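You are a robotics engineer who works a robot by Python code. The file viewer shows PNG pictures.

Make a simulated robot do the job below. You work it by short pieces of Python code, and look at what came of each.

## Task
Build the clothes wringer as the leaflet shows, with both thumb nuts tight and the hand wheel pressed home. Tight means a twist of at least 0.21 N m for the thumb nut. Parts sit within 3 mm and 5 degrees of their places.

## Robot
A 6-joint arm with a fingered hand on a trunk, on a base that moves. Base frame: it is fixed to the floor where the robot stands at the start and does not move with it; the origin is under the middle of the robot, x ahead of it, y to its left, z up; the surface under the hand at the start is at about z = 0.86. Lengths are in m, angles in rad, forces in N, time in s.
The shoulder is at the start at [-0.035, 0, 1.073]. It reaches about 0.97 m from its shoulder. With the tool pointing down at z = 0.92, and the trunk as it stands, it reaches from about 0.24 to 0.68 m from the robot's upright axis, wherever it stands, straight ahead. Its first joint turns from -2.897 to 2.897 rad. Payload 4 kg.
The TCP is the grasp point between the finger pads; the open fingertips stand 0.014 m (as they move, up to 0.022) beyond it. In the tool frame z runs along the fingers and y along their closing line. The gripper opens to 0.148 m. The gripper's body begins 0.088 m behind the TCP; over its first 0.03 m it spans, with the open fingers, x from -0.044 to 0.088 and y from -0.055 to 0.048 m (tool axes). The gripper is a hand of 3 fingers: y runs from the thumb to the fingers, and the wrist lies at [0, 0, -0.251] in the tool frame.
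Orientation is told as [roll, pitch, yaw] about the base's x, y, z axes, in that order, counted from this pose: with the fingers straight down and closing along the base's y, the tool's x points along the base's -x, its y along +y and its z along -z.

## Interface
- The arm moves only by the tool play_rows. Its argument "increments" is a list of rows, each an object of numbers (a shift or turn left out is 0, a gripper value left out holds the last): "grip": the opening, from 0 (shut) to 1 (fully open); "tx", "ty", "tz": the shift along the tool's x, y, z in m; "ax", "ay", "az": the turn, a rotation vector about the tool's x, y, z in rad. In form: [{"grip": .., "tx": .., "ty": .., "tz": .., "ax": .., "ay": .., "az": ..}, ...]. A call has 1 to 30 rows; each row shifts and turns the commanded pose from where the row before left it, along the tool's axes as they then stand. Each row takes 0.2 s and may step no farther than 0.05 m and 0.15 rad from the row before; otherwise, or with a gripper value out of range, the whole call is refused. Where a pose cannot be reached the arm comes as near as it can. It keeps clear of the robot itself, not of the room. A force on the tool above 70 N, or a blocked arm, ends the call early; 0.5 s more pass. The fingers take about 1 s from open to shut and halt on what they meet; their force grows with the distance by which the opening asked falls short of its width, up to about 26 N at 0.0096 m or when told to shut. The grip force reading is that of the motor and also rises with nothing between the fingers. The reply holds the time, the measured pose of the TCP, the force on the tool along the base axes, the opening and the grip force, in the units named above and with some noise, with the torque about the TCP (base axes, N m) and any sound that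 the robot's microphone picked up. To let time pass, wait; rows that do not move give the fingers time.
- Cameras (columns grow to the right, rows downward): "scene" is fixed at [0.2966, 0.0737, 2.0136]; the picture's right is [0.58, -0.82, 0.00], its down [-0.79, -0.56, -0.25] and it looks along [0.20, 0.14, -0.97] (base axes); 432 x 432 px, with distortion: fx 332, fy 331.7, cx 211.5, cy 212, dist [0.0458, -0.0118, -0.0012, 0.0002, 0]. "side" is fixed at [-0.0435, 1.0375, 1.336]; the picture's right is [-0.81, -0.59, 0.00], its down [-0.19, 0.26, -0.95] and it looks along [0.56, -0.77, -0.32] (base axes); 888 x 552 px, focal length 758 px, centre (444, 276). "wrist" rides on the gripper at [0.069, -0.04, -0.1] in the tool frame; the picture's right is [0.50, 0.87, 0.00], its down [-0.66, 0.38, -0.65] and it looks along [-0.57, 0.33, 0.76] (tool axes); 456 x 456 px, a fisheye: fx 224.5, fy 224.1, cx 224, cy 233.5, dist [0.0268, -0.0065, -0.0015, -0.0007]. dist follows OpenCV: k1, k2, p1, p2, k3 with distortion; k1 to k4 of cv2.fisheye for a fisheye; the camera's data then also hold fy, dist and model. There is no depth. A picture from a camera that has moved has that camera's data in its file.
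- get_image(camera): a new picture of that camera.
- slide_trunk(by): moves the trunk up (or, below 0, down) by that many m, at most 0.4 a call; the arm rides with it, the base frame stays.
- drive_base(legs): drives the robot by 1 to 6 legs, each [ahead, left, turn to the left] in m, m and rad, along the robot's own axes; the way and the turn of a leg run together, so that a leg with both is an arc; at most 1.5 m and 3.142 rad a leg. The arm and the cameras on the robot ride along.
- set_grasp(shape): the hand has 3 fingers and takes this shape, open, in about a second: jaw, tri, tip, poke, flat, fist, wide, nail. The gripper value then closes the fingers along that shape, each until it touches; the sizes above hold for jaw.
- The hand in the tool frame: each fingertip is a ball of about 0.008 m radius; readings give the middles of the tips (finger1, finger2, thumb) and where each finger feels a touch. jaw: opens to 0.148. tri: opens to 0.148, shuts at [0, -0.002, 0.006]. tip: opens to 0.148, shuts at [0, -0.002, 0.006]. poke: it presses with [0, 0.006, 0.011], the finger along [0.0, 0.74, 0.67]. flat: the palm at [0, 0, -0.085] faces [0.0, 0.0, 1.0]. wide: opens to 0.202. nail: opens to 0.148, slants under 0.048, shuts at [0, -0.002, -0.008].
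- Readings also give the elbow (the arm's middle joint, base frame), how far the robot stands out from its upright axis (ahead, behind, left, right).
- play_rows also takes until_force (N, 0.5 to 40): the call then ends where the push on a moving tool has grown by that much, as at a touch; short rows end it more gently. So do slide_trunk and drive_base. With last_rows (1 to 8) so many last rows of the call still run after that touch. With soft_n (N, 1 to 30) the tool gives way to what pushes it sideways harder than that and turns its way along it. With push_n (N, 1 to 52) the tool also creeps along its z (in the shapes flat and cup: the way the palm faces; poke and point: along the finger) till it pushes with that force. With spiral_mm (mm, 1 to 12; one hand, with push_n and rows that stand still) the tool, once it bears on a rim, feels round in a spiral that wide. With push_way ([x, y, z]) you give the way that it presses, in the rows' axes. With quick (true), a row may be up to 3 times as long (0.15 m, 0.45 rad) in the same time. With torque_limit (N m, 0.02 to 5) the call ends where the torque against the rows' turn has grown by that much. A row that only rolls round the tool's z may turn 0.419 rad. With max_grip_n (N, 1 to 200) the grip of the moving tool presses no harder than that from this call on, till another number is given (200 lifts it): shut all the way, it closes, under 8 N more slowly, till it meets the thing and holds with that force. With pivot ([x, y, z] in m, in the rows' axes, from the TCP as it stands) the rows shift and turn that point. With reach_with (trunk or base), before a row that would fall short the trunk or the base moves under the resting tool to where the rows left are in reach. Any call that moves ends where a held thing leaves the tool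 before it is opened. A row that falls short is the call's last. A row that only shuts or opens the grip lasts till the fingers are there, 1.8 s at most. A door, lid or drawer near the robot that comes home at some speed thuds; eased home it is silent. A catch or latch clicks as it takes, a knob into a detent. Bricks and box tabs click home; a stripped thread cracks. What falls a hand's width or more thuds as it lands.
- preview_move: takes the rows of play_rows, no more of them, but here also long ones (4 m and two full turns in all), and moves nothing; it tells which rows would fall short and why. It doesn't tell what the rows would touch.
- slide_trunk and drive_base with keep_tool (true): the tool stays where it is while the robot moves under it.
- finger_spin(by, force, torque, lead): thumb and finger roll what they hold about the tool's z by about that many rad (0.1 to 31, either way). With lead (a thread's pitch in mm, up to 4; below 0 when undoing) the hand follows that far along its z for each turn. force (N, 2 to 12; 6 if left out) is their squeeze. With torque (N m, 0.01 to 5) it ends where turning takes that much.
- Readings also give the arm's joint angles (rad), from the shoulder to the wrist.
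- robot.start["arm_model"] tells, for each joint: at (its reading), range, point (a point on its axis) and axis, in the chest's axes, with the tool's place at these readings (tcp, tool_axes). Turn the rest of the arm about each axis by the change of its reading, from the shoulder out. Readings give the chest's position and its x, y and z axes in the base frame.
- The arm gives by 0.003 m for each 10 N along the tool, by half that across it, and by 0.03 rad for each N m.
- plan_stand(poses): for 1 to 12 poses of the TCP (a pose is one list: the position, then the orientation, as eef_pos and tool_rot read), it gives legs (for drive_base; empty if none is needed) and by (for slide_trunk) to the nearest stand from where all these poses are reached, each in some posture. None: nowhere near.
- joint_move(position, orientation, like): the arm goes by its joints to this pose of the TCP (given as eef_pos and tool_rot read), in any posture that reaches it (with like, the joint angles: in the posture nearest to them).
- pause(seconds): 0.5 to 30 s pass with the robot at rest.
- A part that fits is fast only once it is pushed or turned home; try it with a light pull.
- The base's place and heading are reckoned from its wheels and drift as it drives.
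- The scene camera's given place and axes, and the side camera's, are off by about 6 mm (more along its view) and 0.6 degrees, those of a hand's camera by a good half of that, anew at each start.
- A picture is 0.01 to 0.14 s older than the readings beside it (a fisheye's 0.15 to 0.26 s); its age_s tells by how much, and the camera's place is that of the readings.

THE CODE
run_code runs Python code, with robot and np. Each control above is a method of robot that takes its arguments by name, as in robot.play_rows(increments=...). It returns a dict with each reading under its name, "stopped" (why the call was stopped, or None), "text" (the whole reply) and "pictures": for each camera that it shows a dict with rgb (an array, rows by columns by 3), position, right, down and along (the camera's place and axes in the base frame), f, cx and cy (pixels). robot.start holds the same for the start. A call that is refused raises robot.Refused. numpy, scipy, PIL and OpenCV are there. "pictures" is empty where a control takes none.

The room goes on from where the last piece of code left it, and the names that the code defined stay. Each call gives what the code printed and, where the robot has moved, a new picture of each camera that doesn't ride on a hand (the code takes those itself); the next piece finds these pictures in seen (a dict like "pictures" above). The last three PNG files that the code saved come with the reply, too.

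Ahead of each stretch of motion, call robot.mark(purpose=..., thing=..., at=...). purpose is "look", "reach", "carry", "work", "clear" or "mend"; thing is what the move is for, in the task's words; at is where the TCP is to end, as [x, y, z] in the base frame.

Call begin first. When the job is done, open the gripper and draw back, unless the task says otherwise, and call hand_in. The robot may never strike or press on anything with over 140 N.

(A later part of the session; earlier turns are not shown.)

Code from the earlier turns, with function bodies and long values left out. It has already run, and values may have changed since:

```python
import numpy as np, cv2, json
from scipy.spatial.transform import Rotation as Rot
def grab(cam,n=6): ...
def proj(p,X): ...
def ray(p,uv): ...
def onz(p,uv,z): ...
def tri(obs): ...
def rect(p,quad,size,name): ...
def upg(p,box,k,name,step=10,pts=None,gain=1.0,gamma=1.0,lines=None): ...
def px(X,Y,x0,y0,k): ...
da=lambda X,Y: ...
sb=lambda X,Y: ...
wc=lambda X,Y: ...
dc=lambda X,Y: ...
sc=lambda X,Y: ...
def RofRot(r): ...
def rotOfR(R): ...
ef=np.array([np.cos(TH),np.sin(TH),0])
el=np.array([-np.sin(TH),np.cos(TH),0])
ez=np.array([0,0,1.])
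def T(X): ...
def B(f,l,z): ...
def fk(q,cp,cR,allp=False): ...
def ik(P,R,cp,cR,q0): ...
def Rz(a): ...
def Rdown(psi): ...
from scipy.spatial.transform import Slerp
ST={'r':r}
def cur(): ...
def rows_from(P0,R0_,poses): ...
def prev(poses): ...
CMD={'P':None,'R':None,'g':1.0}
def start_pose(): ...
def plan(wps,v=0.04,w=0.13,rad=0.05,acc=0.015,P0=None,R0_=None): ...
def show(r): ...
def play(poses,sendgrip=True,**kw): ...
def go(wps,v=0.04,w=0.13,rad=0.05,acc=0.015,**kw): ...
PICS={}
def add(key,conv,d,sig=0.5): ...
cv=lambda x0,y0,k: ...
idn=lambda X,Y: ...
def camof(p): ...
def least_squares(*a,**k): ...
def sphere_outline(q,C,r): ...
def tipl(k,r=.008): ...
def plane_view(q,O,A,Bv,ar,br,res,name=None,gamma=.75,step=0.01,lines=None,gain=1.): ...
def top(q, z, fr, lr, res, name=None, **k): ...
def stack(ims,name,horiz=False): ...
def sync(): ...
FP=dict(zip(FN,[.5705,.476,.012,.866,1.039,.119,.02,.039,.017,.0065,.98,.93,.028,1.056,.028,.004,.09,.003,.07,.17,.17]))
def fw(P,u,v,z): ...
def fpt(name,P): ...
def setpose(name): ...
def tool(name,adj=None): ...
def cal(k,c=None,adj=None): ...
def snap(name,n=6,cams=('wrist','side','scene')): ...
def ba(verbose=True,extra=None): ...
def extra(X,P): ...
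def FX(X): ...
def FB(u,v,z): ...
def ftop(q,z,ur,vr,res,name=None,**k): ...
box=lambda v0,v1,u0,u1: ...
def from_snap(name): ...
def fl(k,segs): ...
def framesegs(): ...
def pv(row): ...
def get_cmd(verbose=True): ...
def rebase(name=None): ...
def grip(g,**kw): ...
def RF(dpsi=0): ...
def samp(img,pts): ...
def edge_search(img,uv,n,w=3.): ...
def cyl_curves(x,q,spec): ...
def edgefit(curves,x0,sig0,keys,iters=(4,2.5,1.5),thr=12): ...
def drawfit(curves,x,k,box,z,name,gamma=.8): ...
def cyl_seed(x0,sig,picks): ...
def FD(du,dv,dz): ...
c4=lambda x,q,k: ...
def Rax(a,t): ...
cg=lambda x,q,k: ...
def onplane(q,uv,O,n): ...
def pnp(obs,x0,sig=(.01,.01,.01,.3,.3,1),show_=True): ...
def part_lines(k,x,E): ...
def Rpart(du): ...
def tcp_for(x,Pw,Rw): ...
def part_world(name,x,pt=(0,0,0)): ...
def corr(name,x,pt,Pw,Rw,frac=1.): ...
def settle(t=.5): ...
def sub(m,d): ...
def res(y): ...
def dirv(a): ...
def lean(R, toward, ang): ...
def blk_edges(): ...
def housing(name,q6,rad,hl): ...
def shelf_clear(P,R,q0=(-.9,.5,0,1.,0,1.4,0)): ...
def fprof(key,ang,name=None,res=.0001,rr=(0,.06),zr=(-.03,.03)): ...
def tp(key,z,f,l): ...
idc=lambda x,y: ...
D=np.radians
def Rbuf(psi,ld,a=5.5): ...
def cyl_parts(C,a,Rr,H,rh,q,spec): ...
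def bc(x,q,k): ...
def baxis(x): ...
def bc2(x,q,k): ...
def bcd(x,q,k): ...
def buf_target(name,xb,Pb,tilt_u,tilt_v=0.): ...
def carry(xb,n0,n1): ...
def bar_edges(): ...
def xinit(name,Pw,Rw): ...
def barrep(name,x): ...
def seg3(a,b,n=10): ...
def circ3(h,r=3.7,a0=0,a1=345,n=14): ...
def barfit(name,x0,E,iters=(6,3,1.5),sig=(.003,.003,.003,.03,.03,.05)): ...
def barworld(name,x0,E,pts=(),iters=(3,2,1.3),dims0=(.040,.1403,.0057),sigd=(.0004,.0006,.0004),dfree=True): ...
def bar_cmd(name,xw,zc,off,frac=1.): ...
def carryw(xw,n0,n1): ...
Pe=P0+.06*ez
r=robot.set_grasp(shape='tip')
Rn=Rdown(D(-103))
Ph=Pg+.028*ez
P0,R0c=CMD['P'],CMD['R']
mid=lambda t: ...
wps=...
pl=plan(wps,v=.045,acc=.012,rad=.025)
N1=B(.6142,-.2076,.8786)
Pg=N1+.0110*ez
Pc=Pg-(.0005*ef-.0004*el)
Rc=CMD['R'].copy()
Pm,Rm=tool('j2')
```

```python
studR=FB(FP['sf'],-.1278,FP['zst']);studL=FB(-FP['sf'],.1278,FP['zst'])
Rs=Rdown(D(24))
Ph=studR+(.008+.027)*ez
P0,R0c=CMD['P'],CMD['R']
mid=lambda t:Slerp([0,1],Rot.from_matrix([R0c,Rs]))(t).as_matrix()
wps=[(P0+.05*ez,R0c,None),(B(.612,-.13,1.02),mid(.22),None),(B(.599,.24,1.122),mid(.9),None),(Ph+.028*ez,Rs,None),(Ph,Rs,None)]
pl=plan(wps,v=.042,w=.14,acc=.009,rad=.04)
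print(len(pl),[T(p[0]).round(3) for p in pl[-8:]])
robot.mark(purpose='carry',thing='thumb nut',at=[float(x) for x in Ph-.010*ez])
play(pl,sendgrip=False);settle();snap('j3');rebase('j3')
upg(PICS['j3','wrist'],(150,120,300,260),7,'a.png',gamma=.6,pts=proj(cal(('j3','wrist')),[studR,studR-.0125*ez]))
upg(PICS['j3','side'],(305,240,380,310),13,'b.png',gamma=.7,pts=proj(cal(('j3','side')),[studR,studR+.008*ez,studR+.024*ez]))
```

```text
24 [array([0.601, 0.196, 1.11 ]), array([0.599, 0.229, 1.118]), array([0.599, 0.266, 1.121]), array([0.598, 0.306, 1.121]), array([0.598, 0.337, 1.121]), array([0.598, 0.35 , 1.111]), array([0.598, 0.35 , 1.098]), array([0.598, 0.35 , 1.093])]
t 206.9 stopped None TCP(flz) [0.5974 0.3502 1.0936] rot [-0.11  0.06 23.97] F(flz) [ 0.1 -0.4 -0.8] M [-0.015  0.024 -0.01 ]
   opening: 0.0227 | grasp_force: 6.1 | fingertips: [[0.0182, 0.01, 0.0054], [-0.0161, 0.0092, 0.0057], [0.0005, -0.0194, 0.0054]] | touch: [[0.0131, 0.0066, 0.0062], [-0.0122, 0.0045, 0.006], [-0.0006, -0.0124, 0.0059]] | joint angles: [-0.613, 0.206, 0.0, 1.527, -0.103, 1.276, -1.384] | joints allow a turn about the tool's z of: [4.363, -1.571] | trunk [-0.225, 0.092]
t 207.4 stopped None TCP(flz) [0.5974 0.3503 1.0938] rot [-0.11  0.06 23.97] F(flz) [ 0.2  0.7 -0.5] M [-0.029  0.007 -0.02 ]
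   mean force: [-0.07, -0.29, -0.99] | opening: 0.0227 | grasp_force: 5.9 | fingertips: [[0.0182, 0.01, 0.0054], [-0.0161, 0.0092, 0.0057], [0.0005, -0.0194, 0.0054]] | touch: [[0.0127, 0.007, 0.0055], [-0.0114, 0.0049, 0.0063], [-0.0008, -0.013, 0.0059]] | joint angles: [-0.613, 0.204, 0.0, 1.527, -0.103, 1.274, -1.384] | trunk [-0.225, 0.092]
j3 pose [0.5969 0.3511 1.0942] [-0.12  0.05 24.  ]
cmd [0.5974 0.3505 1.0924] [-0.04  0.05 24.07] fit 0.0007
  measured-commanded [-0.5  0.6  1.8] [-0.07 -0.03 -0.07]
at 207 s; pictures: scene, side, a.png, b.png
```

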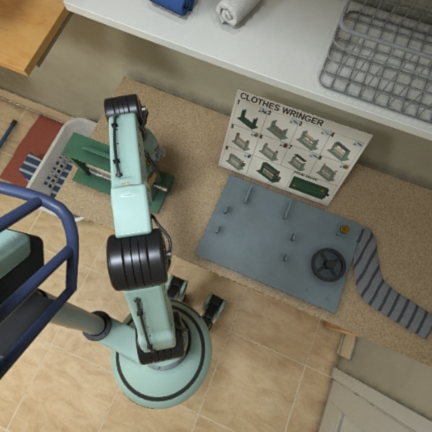

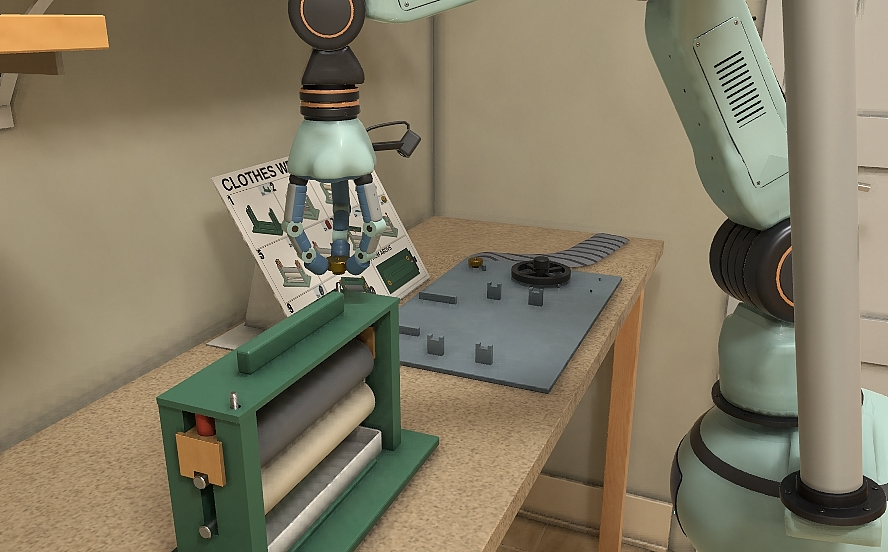

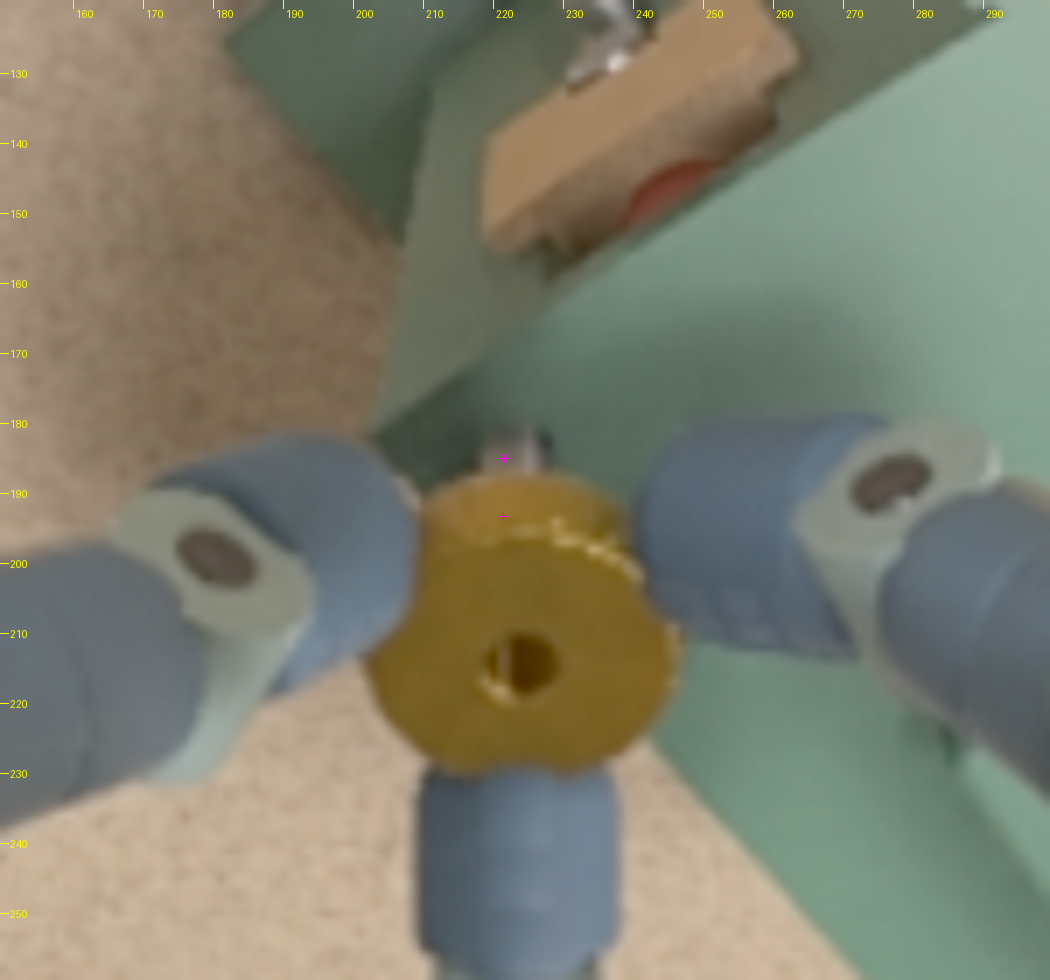

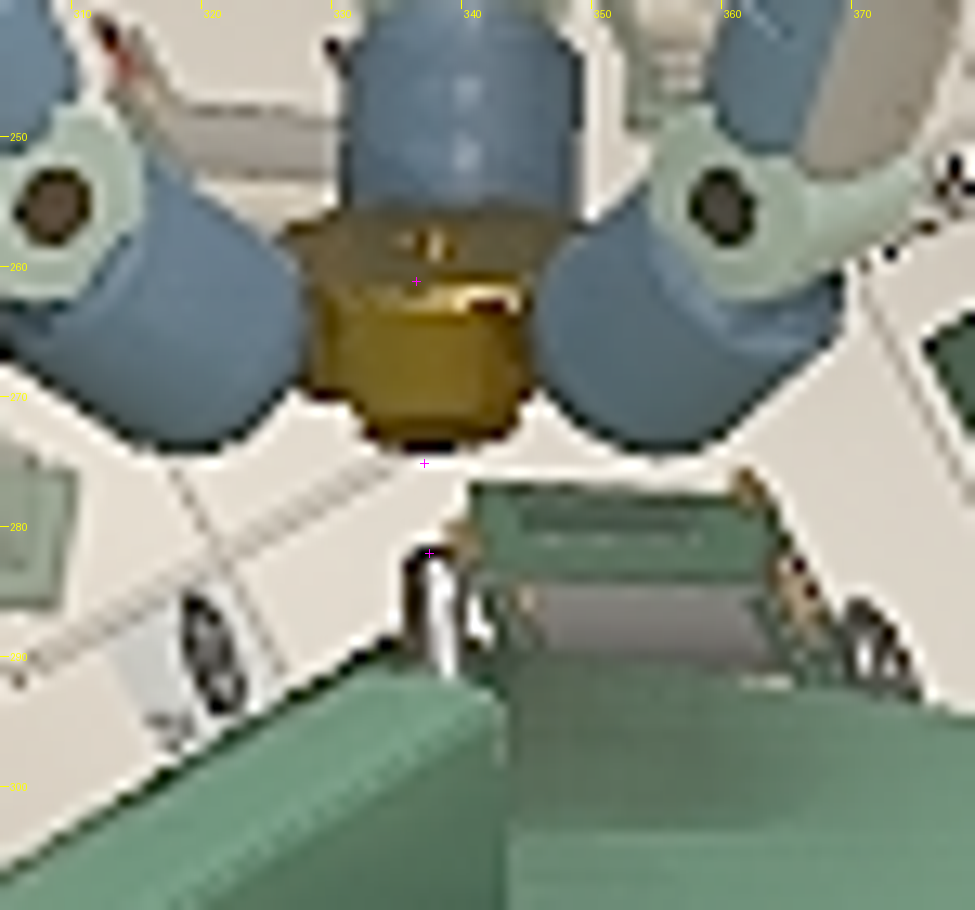

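```python
P0,Rc=CMD['P'].copy(),CMD['R'].copy()
go([(P0+.0011*ef+.0004*el-.009*ez,Rc,None)],v=.005,acc=.003);settle();snap('j4');rebase('j4')
upg(PICS['j4','wrist'],(150,120,300,260),7,'a.png',gamma=.6,pts=proj(cal(('j4','wrist')),[studR,studR-.0125*ez,studR+.018*ez,FB(.04,-.14,1.0451)]))
upg(PICS['j4','side'],(315,255,365,300),20,'b.png',gamma=.7,pts=proj(cal(('j4','side')),[studR,studR+.002*ez,studR+.018*ez]))
```

```text
t 208.4 stopped None TCP(flz) [0.5987 0.3502 1.0849] rot [-0.11  0.06 23.97] F(flz) [-0.4  0.4 -1.3] M [0.004 0.02  0.01 ]
   opening: 0.0227 | grasp_force: 6.0 | fingertips: [[0.0182, 0.01, 0.0054], [-0.0161, 0.0092, 0.0057], [0.0005, -0.0194, 0.0054]] | touch: [[0.0133, 0.0071, 0.0057], [-0.0118, 0.0049, 0.0061], [-0.0009, -0.0127, 0.0064]] | joint angles: [-0.607, 0.216, 0.0, 1.538, -0.103, 1.253, -1.388] | joints allow a turn about the tool's z of: [4.363, -1.571] | trunk [-0.225, 0.092]
t 208.9 stopped None TCP(flz) [0.5986 0.3503 1.0851] rot [-0.11  0.06 23.97] F(flz) [0.5 0.3 0.2] M [0.014 0.017 0.   ]
   mean force: [0.17, -0.34, -0.64] | opening: 0.0227 | grasp_force: 6.3 | fingertips: [[0.0182, 0.01, 0.0054], [-0.0161, 0.0092, 0.0057], [0.0005, -0.0194, 0.0054]] | touch: [[0.0127, 0.0073, 0.0061], [-0.0122, 0.0047, 0.0068], [-0.0005, -0.0131, 0.0059]] | joint angles: [-0.607, 0.216, 0.0, 1.538, -0.103, 1.253, -1.388] | trunk [-0.225, 0.092]
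j4 pose [0.5982 0.3506 1.0852] [-0.14  0.09 23.96]
cmd [0.5986 0.3511 1.0834] [-0.04  0.04 24.07] fit 0.0011
  measured-commanded [-0.3 -0.4  1.8] [-0.11  0.   -0.12]
at 209 s; pictures: scene, side, a.png, b.png
```

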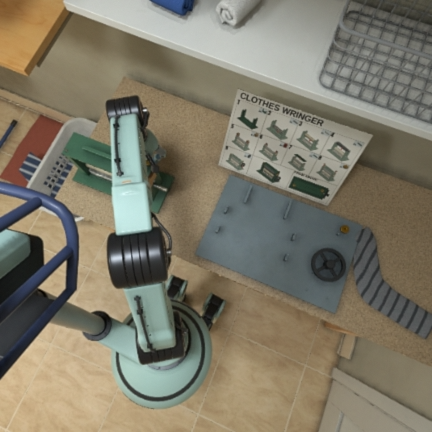

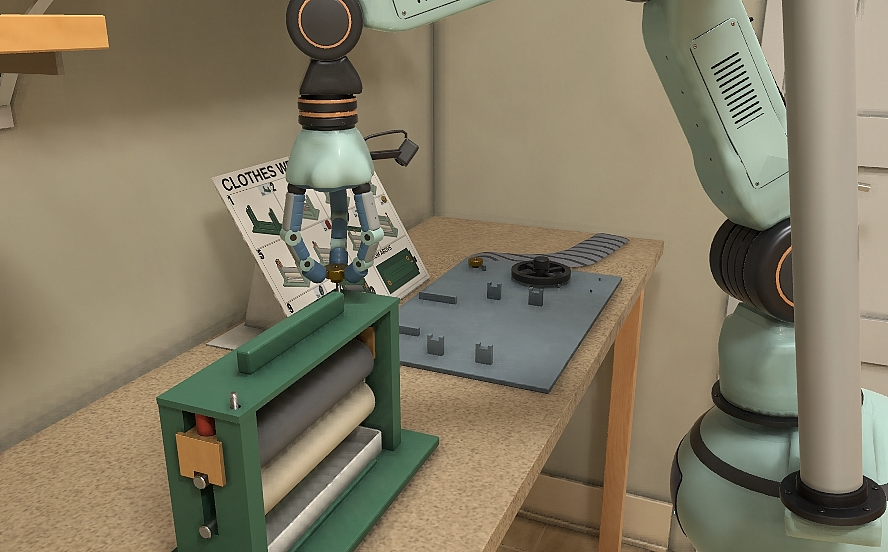

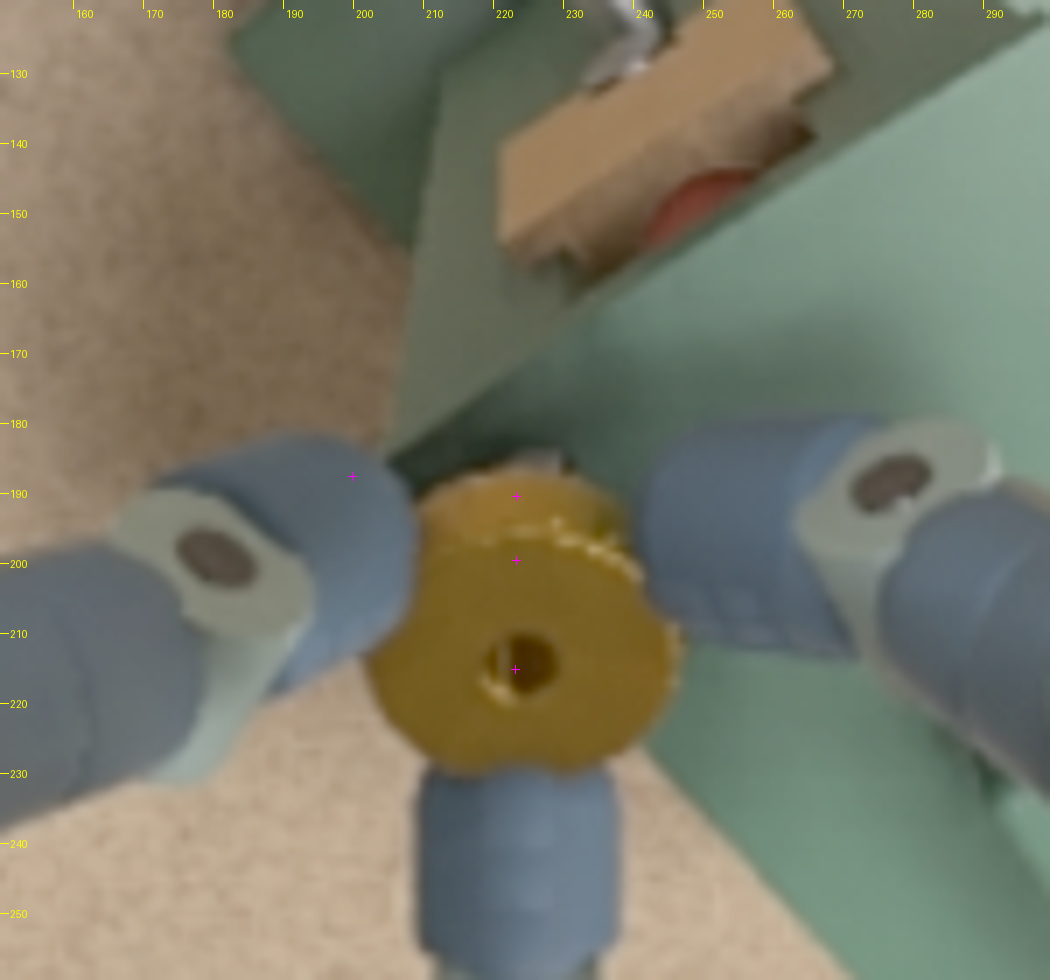

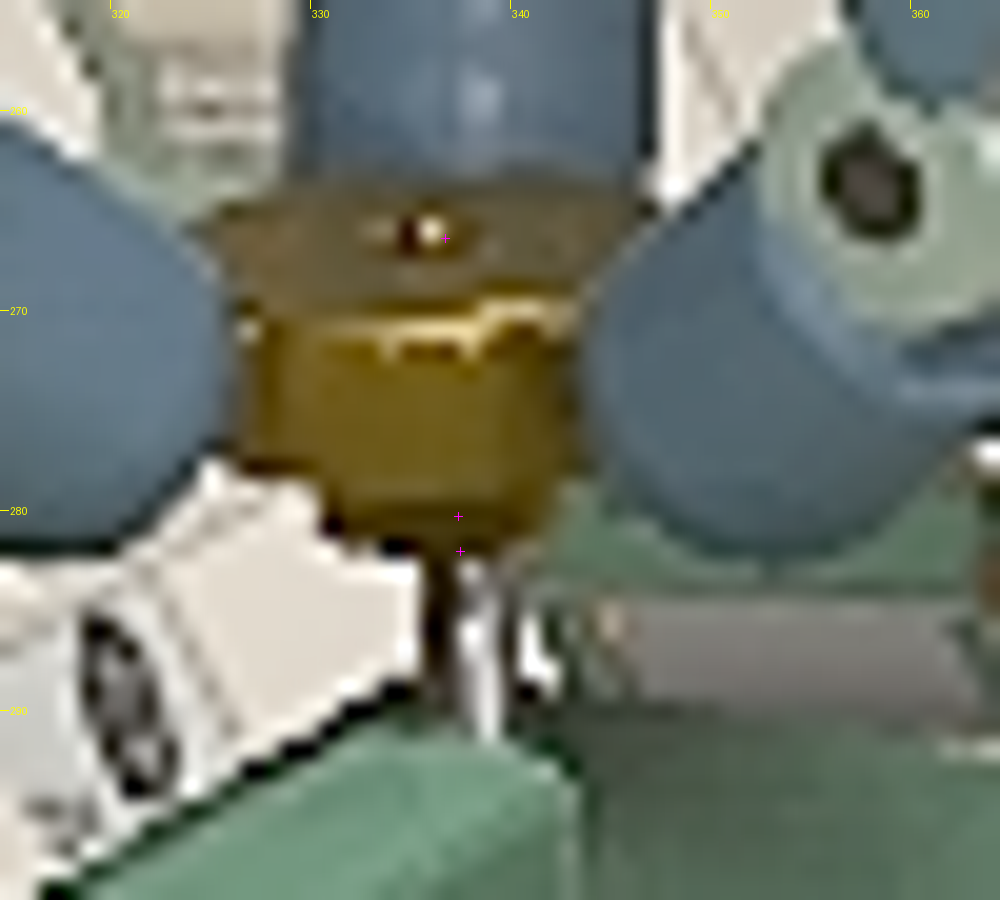

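```python
P0,Rc=CMD['P'].copy(),CMD['R'].copy()
d=-.0010*ef-.0002*el
dz=[.0004,.001,.002,.003,.004,.005,.006,.007,.008,.009]
play([(P0+d-z*ez,Rc,None) for z in dz],sendgrip=False,until_force=3.);settle();snap('j5');rebase('j5')
upg(PICS['j5','wrist'],(150,120,300,260),7,'a.png',gamma=.6,pts=proj(cal(('j5','wrist')),[studR,studR-.0125*ez,studR+.013*ez]))
upg(PICS['j5','side'],(315,255,365,300),20,'b.png',gamma=.7,pts=proj(cal(('j5','side')),[studR,studR+.005*ez,studR+.010*ez,studR+.015*ez]))
```

```text
t 211.8 stopped stopped in row 10: the force on the tool changed by as much as was asked; the commanded pose now lies on the row's line, as far along as the tool got TCP(flz) [0.598  0.351  1.0755] rot [-0.11  0.06 23.85] F(flz) [-0.4 -0.3  0.7] M [-0.002 -0.01  -0.04 ]
   opening: 0.0227 | grasp_force: 5.6 | fingertips: [[0.0182, 0.01, 0.0054], [-0.0161, 0.0092, 0.0057], [0.0005, -0.0194, 0.0054]] | touch: [[0.0133, 0.0059, 0.0071], [-0.011, 0.0044, 0.0057], [-0.0011, -0.0146, 0.0062]] | joint angles: [-0.607, 0.22, 0.0, 1.56, -0.105, 1.225, -1.384] | joints allow a turn about the tool's z of: [4.363, -1.571] | stopped in row 10: the force on the tool changed by as much as was asked; the commanded pose now lies on the row's line, as far along as the tool got | trunk [-0.225, 0.092]
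t 212.3 stopped None TCP(flz) [0.598  0.351  1.0755] rot [-0.11  0.06 23.85] F(flz) [-1.  -0.5  1. ] M [-0.031 -0.003  0.01 ]
   mean force: [0.26, -0.05, 0.66] | opening: 0.0227 | grasp_force: 6.1 | fingertips: [[0.0182, 0.01, 0.0054], [-0.0161, 0.0092, 0.0057], [0.0005, -0.0194, 0.0054]] | touch: [[0.0132, 0.0065, 0.006], [-0.0108, 0.0047, 0.0064], [-0.0013, -0.0142, 0.0066]] | joint angles: [-0.607, 0.22, 0.0, 1.56, -0.105, 1.225, -1.384] | trunk [-0.225, 0.092]
j5 pose [0.5985 0.3509 1.0759] [-0.11  0.07 23.84]
cmd [0.5975 0.3508 1.0751] [-0.03  0.04 24.07] fit 0.0008
  measured-commanded [1.  0.1 0.8] [-0.09 -0.   -0.23]
at 212 s; pictures: scene, side, a.png, b.png
```

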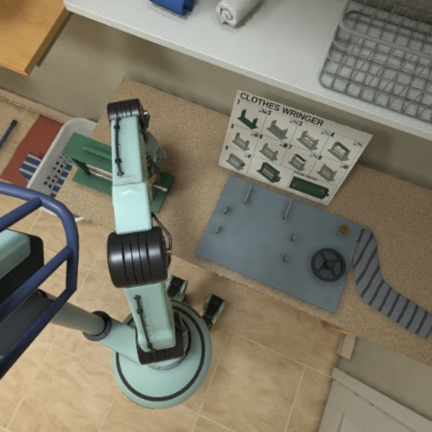

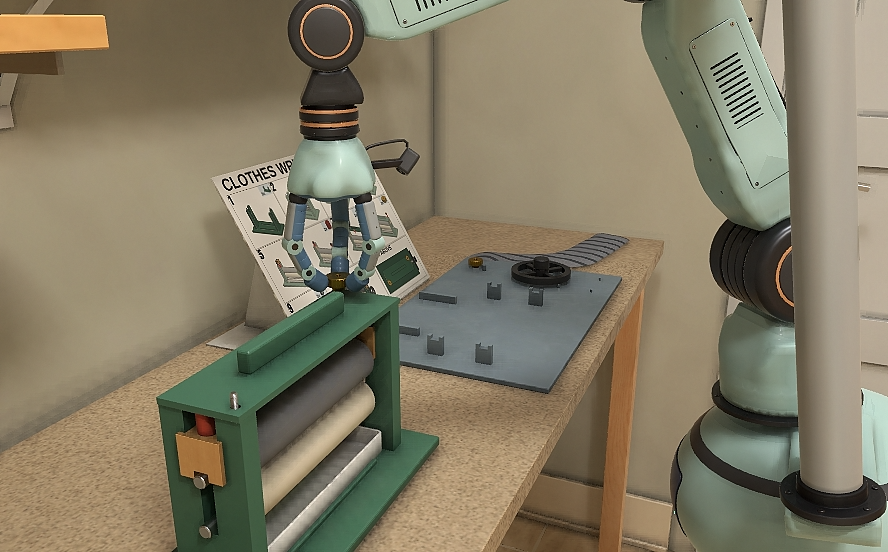

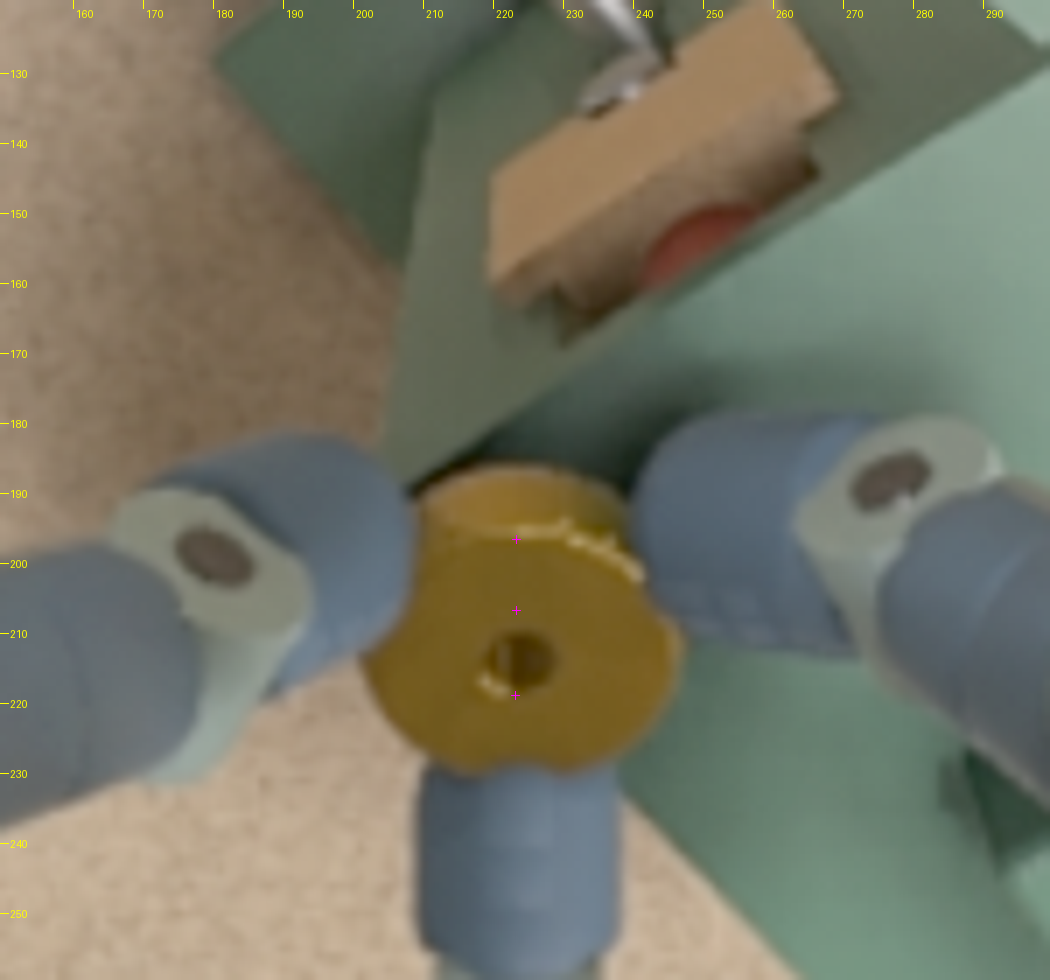

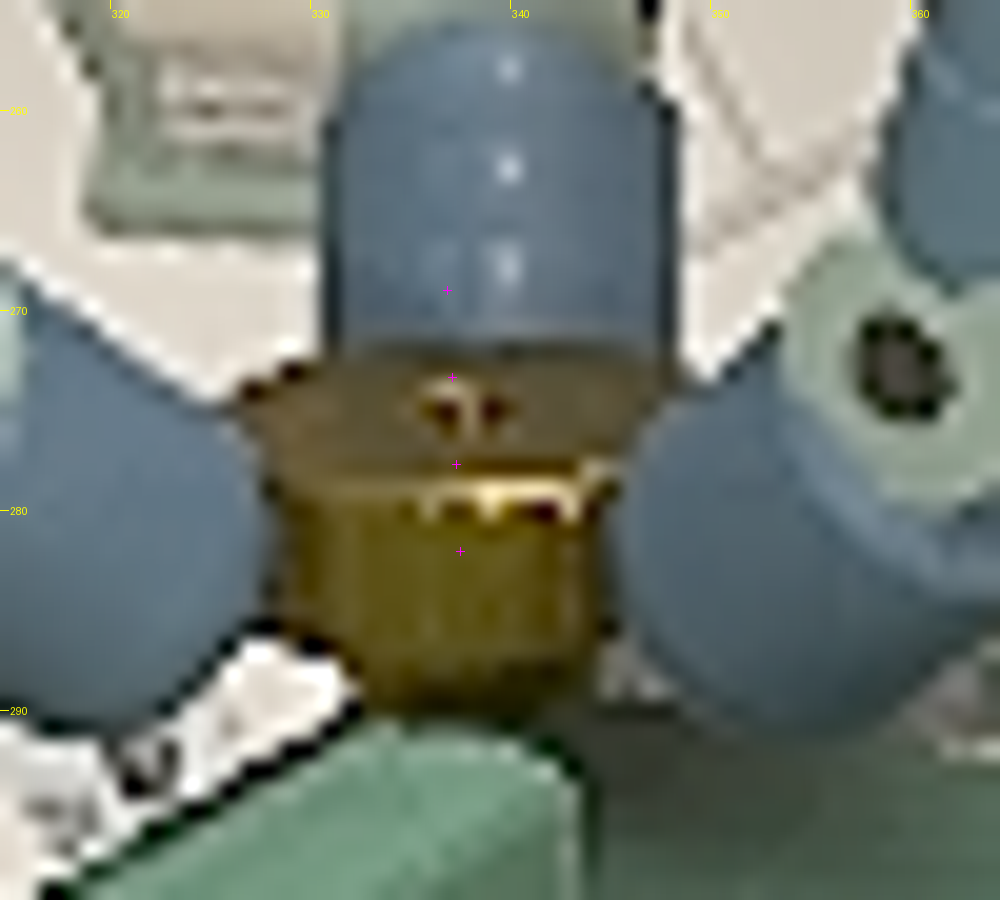

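```python
robot.mark(purpose='work',thing='thumb nut',at=[float(x) for x in CMD['P']-.005*ez])
r=robot.finger_spin(by=6.28,force=6,torque=0.28,lead=1.0);ST['r']=r;CMD['P']=None;print(r['text']);show(r)
settle();snap('j6');rebase('j6')
upg(PICS['j6','wrist'],(150,120,300,260),7,'a.png',gamma=.6,pts=proj(cal(('j6','wrist')),[studR,studR-.0125*ez,studR+.008*ez]))
upg(PICS['j6','side'],(315,255,365,300),20,'b.png',gamma=.7,pts=proj(cal(('j6','side')),[studR,studR+.005*ez,studR+.010*ez,studR+.015*ez]))
```

```text
time: 231.2
eef_pos: [0.5062, 0.472, 1.0758]
tool_rot: [-0.003, -0.002, -2.493]
contact_force: [0.3, 0.0, -0.5]
mean force: [-0.26, 0.0, -0.54]
moment: [-0.02, -0.02, 0.02]
opening: 0.0325
grasp_force: 0.0
shape: tip
fingertips: [[0.0207, 0.0127, 0.006], [-0.0198, 0.0121, 0.0057], [0.0003, -0.0242, 0.0059]]
joint angles: [-0.604, 0.218, 0.0, 1.566, -0.099, 1.223, 1.744]
elbow: [0.2737, 0.2257, 1.408]
trunk travel left (down, up): [-0.225, 0.092]
robot x, y, heading: [0.168, 0.1378, 0.194]
stands out: [0.463, 0.302, 0.356, 0.26]
chest position: [0.1049, 0.1283, 1.0769]
chest axes: [[0.9679, 0.1862, -0.1686], [-0.1889, 0.982, 0.0], [0.1656, 0.0319, 0.9857]]
fingers rolled: 6.283
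strokes: 3
t 231.2 stopped None TCP(flz) [0.5976 0.3492 1.0758] rot [  -0.17   -0.11 -155.54] F(flz) [ 0.3 -0.1 -0.5] M [-0.024 -0.015  0.02 ]
   mean force: [-0.26, 0.0, -0.54] | opening: 0.0325 | grasp_force: 0.0 | fingertips: [[0.0207, 0.0127, 0.006], [-0.0198, 0.0121, 0.0057], [0.0003, -0.0242, 0.0059]] | joint angles: [-0.604, 0.218, 0.0, 1.566, -0.099, 1.223, 1.744] | fingers rolled: 6.283 | strokes: 3 | trunk [-0.225, 0.092]
t 231.7 stopped None TCP(flz) [0.5976 0.3492 1.0758] rot [  -0.17   -0.11 -155.54] F(flz) [-0.7  0.1 -0.1] M [ 0.016  0.027 -0.04 ]
   mean force: [0.18, -0.84, -0.05] | opening: 0.0325 | grasp_force: 0.0 | fingertips: [[0.0207, 0.0127, 0.006], [-0.0198, 0.0121, 0.0057], [0.0003, -0.0242, 0.0059]] | joint angles: [-0.604, 0.218, 0.0, 1.566, -0.099, 1.223, 1.744] | trunk [-0.225, 0.092]
j6 pose [0.5971 0.3485 1.0755] [  -0.13   -0.14 -155.56]
cmd [0.597  0.3491 1.0743] [   0.15   -0.02 -155.87] fit 0.0011
  measured-commanded [ 0.2 -0.6  1.2] [0.21 0.22 0.31]
at 232 s; pictures: scene, side, a.png, b.png
```

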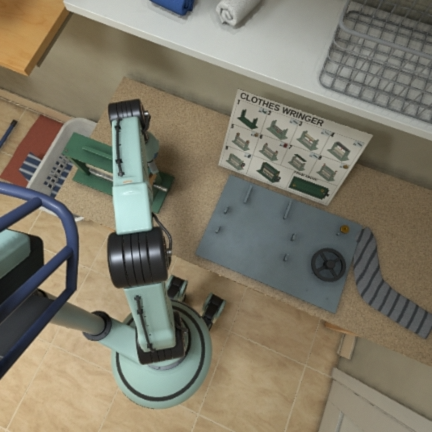

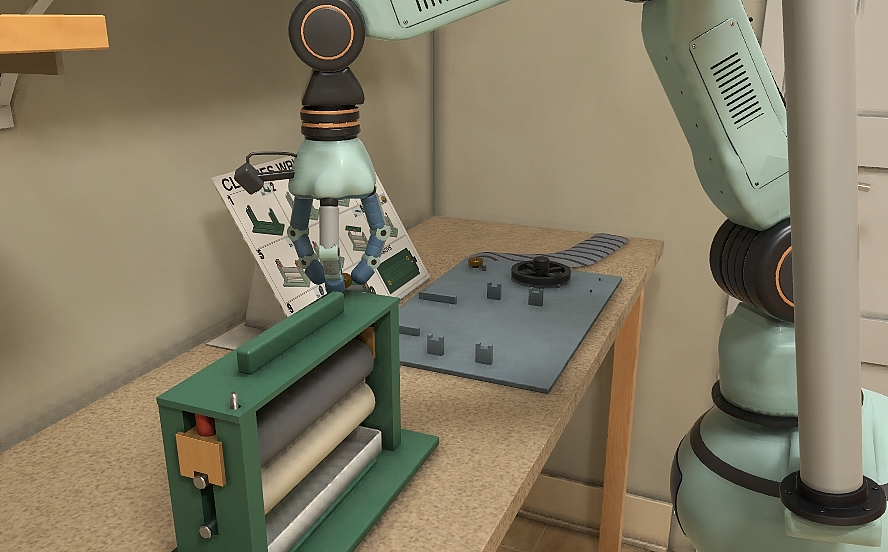

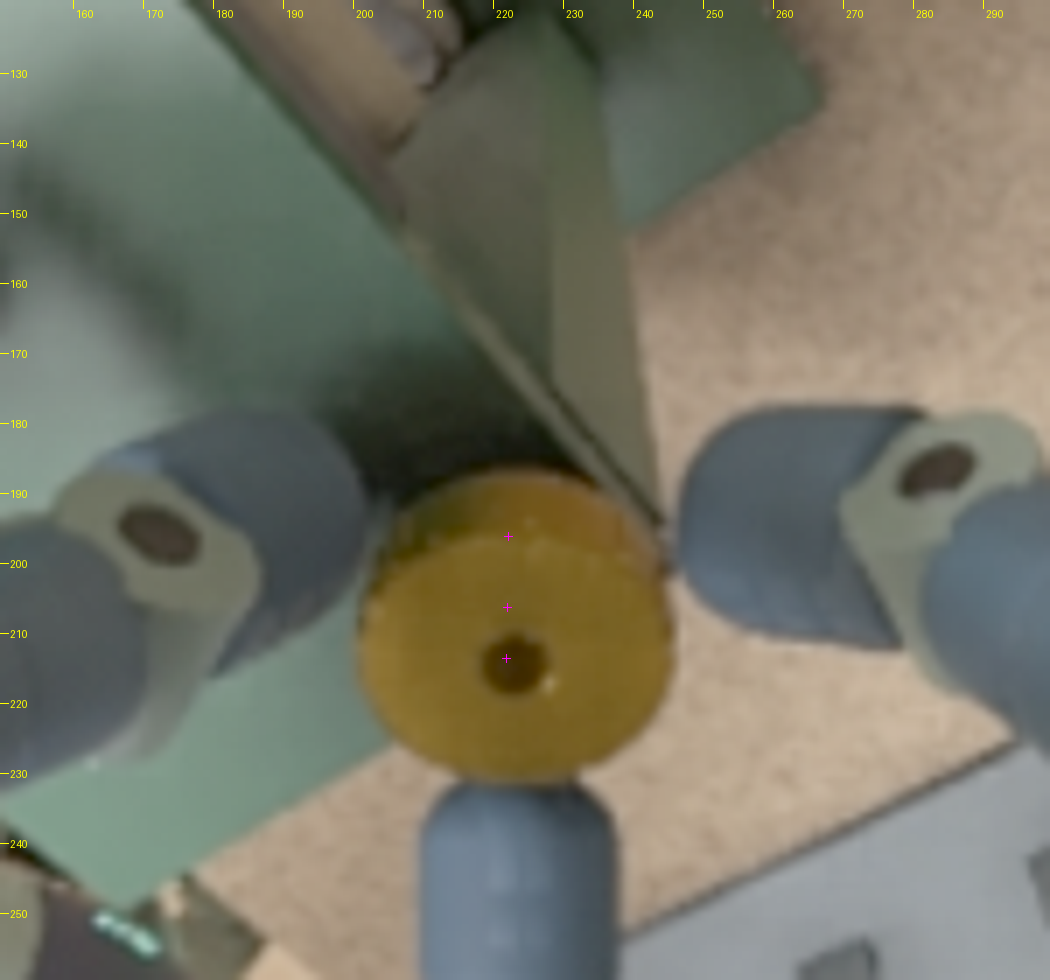

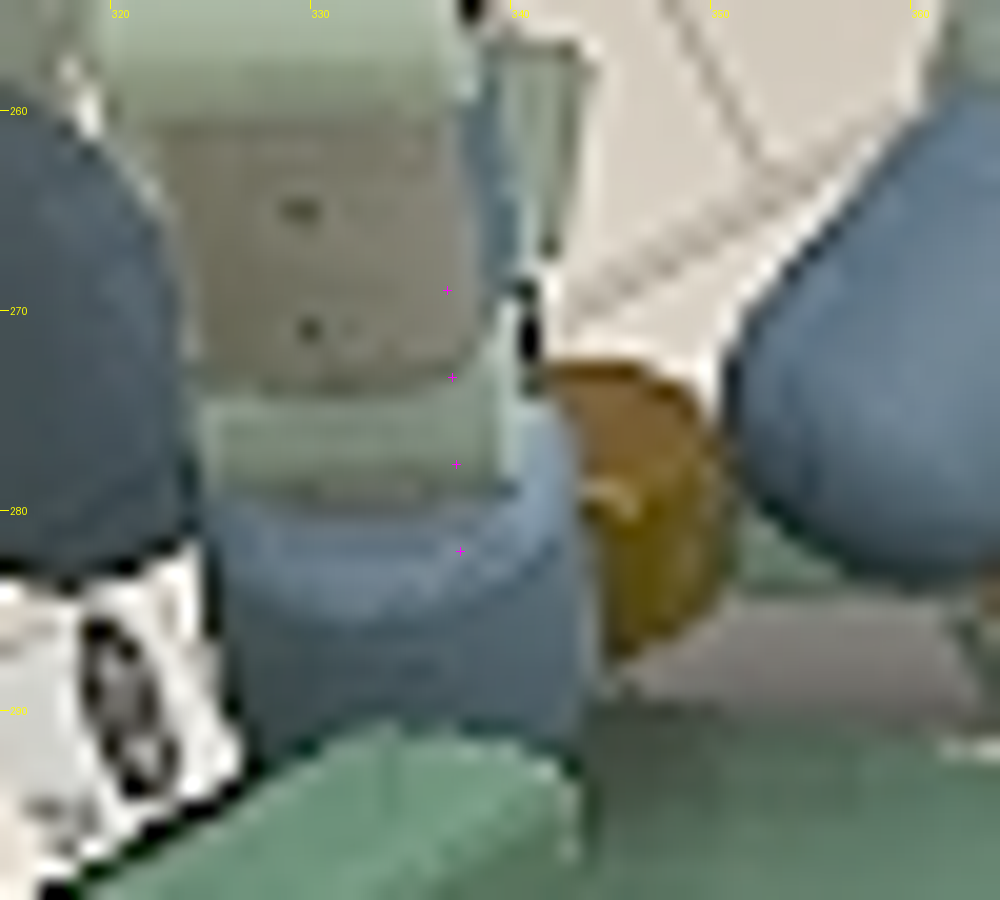

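```python
def roll_rows(a,mx=.41):
    n=int(np.ceil(abs(a)/mx))+1
    w=np.ones(n);w[0]=w[-1]=.5;w*=a/w.sum()
    return [dict(az=float(x)) for x in w]
def j7(): return ST['r']['joint angles'][-1]
def rows_(rows,**kw):
    r=robot.play_rows(increments=rows,**kw);ST['r']=r;CMD['P']=None
    print('t',r['time'],r['stopped'],'TCP',T(np.array(r['eef_pos'])),'j7',r['joint angles'][-1],'F',T(np.array(r['contact_force'])).round(1),'Mz',r['moment'][2],'grip',r['grasp_force'],r['opening']);return r
def stroke(back_to=-2.78,to=2.80,force=8,down=.0006,tl=.09,first_open=None):
    rows=([dict(grip=first_open)] if first_open else [])+roll_rows(back_to-j7())+[dict(grip=0.)]
    rows_(rows,max_grip_n=force)
    return rows_(([dict(tz=down)] if down else [])+roll_rows(to-j7()),torque_limit=tl)
r=stroke()
settle();snap('j7')
upg(PICS['j7','wrist'],(150,120,300,260),7,'a.png',gamma=.6,pts=proj(cal(('j7','wrist')),[studR,studR+.008*ez]))
upg(PICS['j7','side'],(315,255,365,300),20,'b.png',gamma=.7,pts=proj(cal(('j7','side')),[studR,studR+.005*ez,studR+.010*ez,studR+.015*ez]))
```

```text
t 235.5 None TCP [0.5975 0.3471 1.0767] j7 -2.77 F [-0.  -0.1 -0.2] Mz -0.02 grip 4.4 0.0246
t 239.2 None TCP [0.5965 0.3486 1.0738] j7 2.798 F [-0.3  0.3  1. ] Mz 0.04 grip 6.0 0.0233
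t 239.7 stopped None TCP(flz) [0.5965 0.3485 1.0737] rot [  0.06   0.06 144.29] F(flz) [0.3 0.4 0.8] M [-0.047  0.021  0.03 ]
   mean force: [-0.77, 0.59, -0.15] | opening: 0.0241 | grasp_force: 5.7 | fingertips: [[0.0157, 0.009, 0.0055], [-0.0165, 0.0086, 0.006], [-0.0001, -0.0203, 0.0046]] | touch: [[0.0109, 0.0051, 0.006], [-0.0123, 0.0086, 0.0059], [0.0021, -0.0142, 0.0046]] | joint angles: [-0.604, 0.215, 0.0, 1.573, -0.101, 1.215, 2.794] | trunk [-0.225, 0.092]
j7 pose [0.5963 0.3487 1.0736] [  0.03   0.03 144.3 ]
at 240 s; pictures: scene, side, a.png, b.png
```

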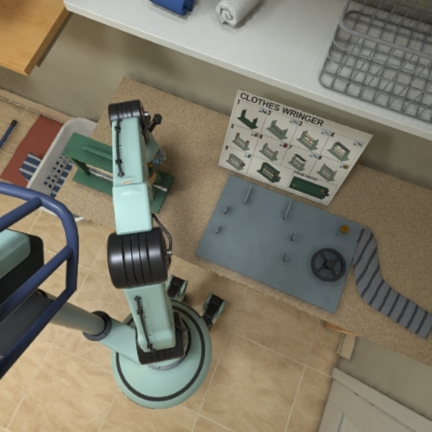

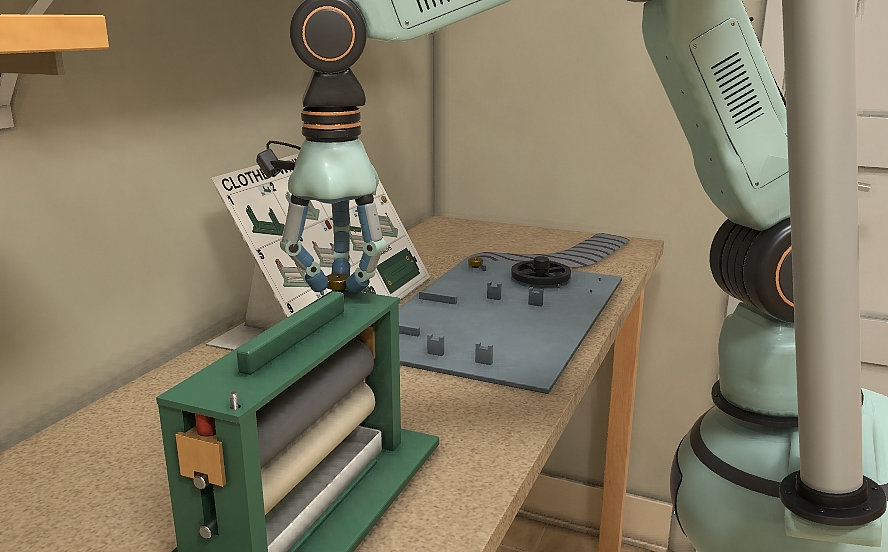

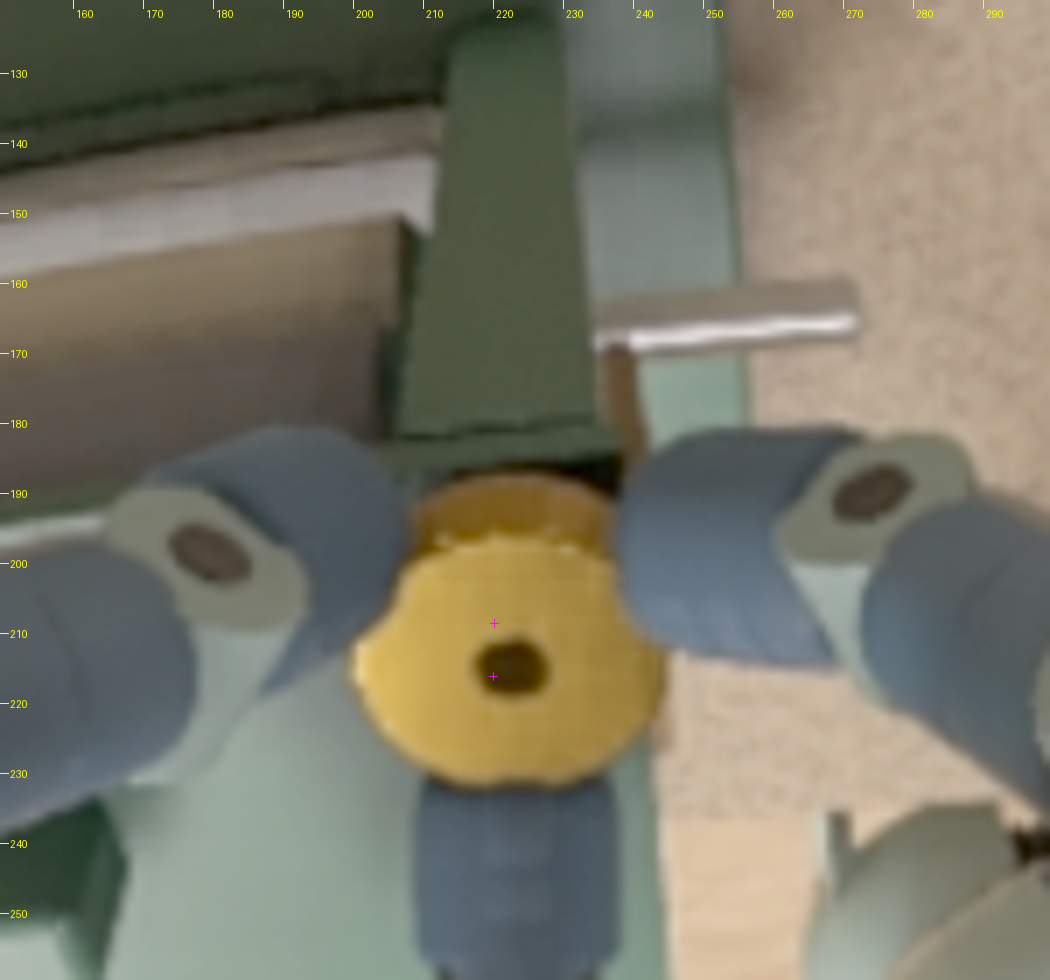

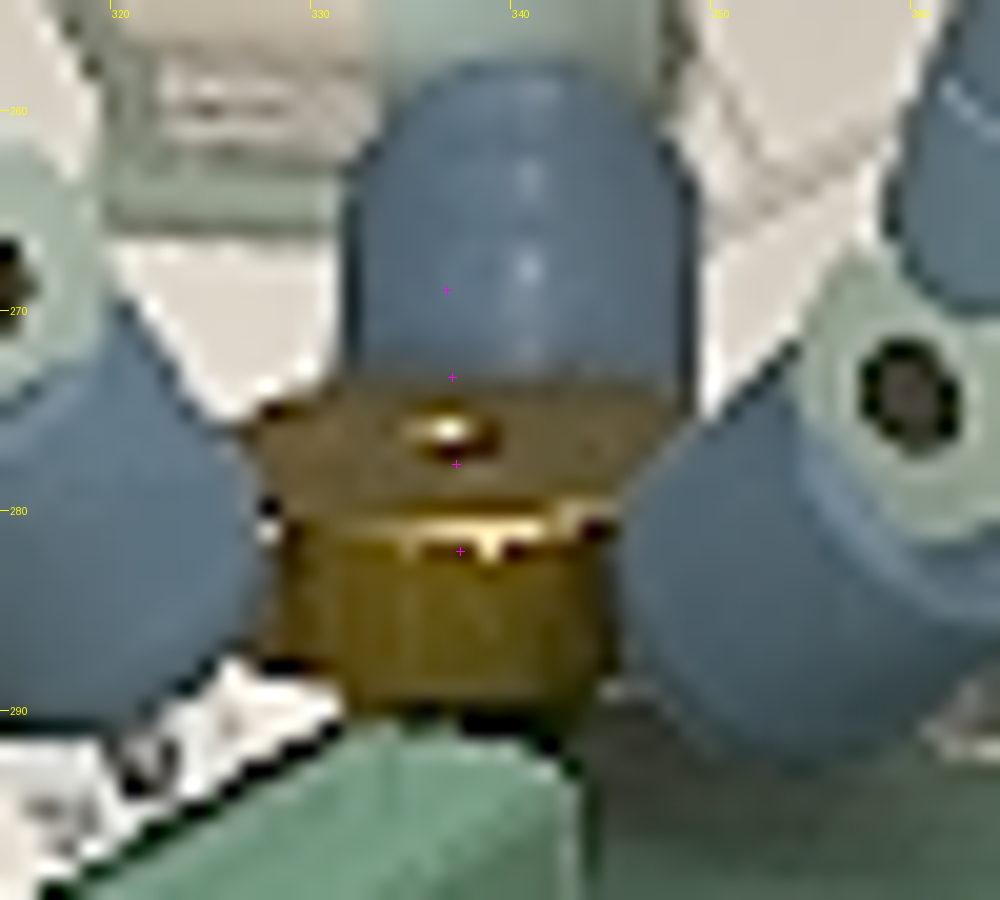

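```python
R=RofRot(ST['r']['tool_rot']);dt=R.T@(.0006*ef+.0008*el)
def stroke(back_to=-2.78,to=2.80,force=8,down=.0006,tl=.09,op=.23,shift=(0,0,0)):
    first=dict(grip=op)
    rows=[first]+([dict(tx=float(shift[0]),ty=float(shift[1]),tz=float(shift[2]))] if np.any(shift) else [])+roll_rows(back_to-j7())+[dict(grip=0.)]
    r=rows_(rows,max_grip_n=force)
    if r['stopped']: return r
    return rows_(([dict(tz=down)] if down else [])+roll_rows(to-j7()),torque_limit=tl)
r=stroke(shift=dt)
for i in range(2):
    if r['stopped']: break
    r=stroke(down=.0007)
settle();snap('j8')
upg(PICS['j8','wrist'],(150,120,300,260),7,'a.png',gamma=.6,pts=proj(cal(('j8','wrist')),[studR,studR+.003*ez]))
upg(PICS['j8','side'],(315,255,365,300),20,'b.png',gamma=.7,pts=proj(cal(('j8','side')),[studR,studR+.005*ez,studR+.010*ez,studR+.015*ez]))
```

```text
t 245.3 None TCP [0.5965 0.3488 1.0734] j7 -2.775 F [-0.7  1.   0.4] Mz -0.02 grip 5.6 0.0237
t 249.0 None TCP [0.5966 0.3499 1.0726] j7 2.805 F [-1.5 -1.7 -0.3] Mz 0.02 grip 8.0 0.0243
t 254.4 None TCP [0.597  0.3499 1.0736] j7 -2.779 F [-0.6  0.3  0.8] Mz -0.01 grip 5.6 0.0244
t 258.1 None TCP [0.5977 0.35   1.0719] j7 2.796 F [2.1 2.3 0.3] Mz 0.03 grip 6.8 0.0241
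t 263.6 None TCP [0.5972 0.3496 1.0727] j7 -2.782 F [-0.   0.8  0. ] Mz 0.02 grip 6.3 0.0229
t 267.0 stopped in row 15: the torque grew by the amount asked; the commanded pose is now the measured one TCP [0.6    0.3514 1.0717] j7 1.977 F [ 2.8  2.8 -0.5] Mz 0.1 grip 8.1 0.0236
t 267.5 stopped None TCP(flz) [0.6    0.3514 1.0717] rot [  -0.23   -0.11 -168.77] F(flz) [3.  1.4 0.2] M [ 0.01  -0.002  0.1  ]
   mean force: [2.77, 3.23, 0.1] | opening: 0.0236 | grasp_force: 7.9 | fingertips: [[0.0146, 0.0093, 0.005], [-0.0192, 0.0093, 0.0061], [-0.0002, -0.0165, 0.005]] | touch: [[0.0101, 0.0083, 0.005], [-0.0142, 0.0061, 0.0059], [-0.0008, -0.012, 0.0047]] | joint angles: [-0.604, 0.223, 0.0, 1.566, -0.101, 1.216, 1.977] | trunk [-0.225, 0.092]
j8 pose [0.5991 0.3509 1.072 ] [  -0.1    -0.13 -168.81]
at 268 s; pictures: scene, side, a.png, b.png
```

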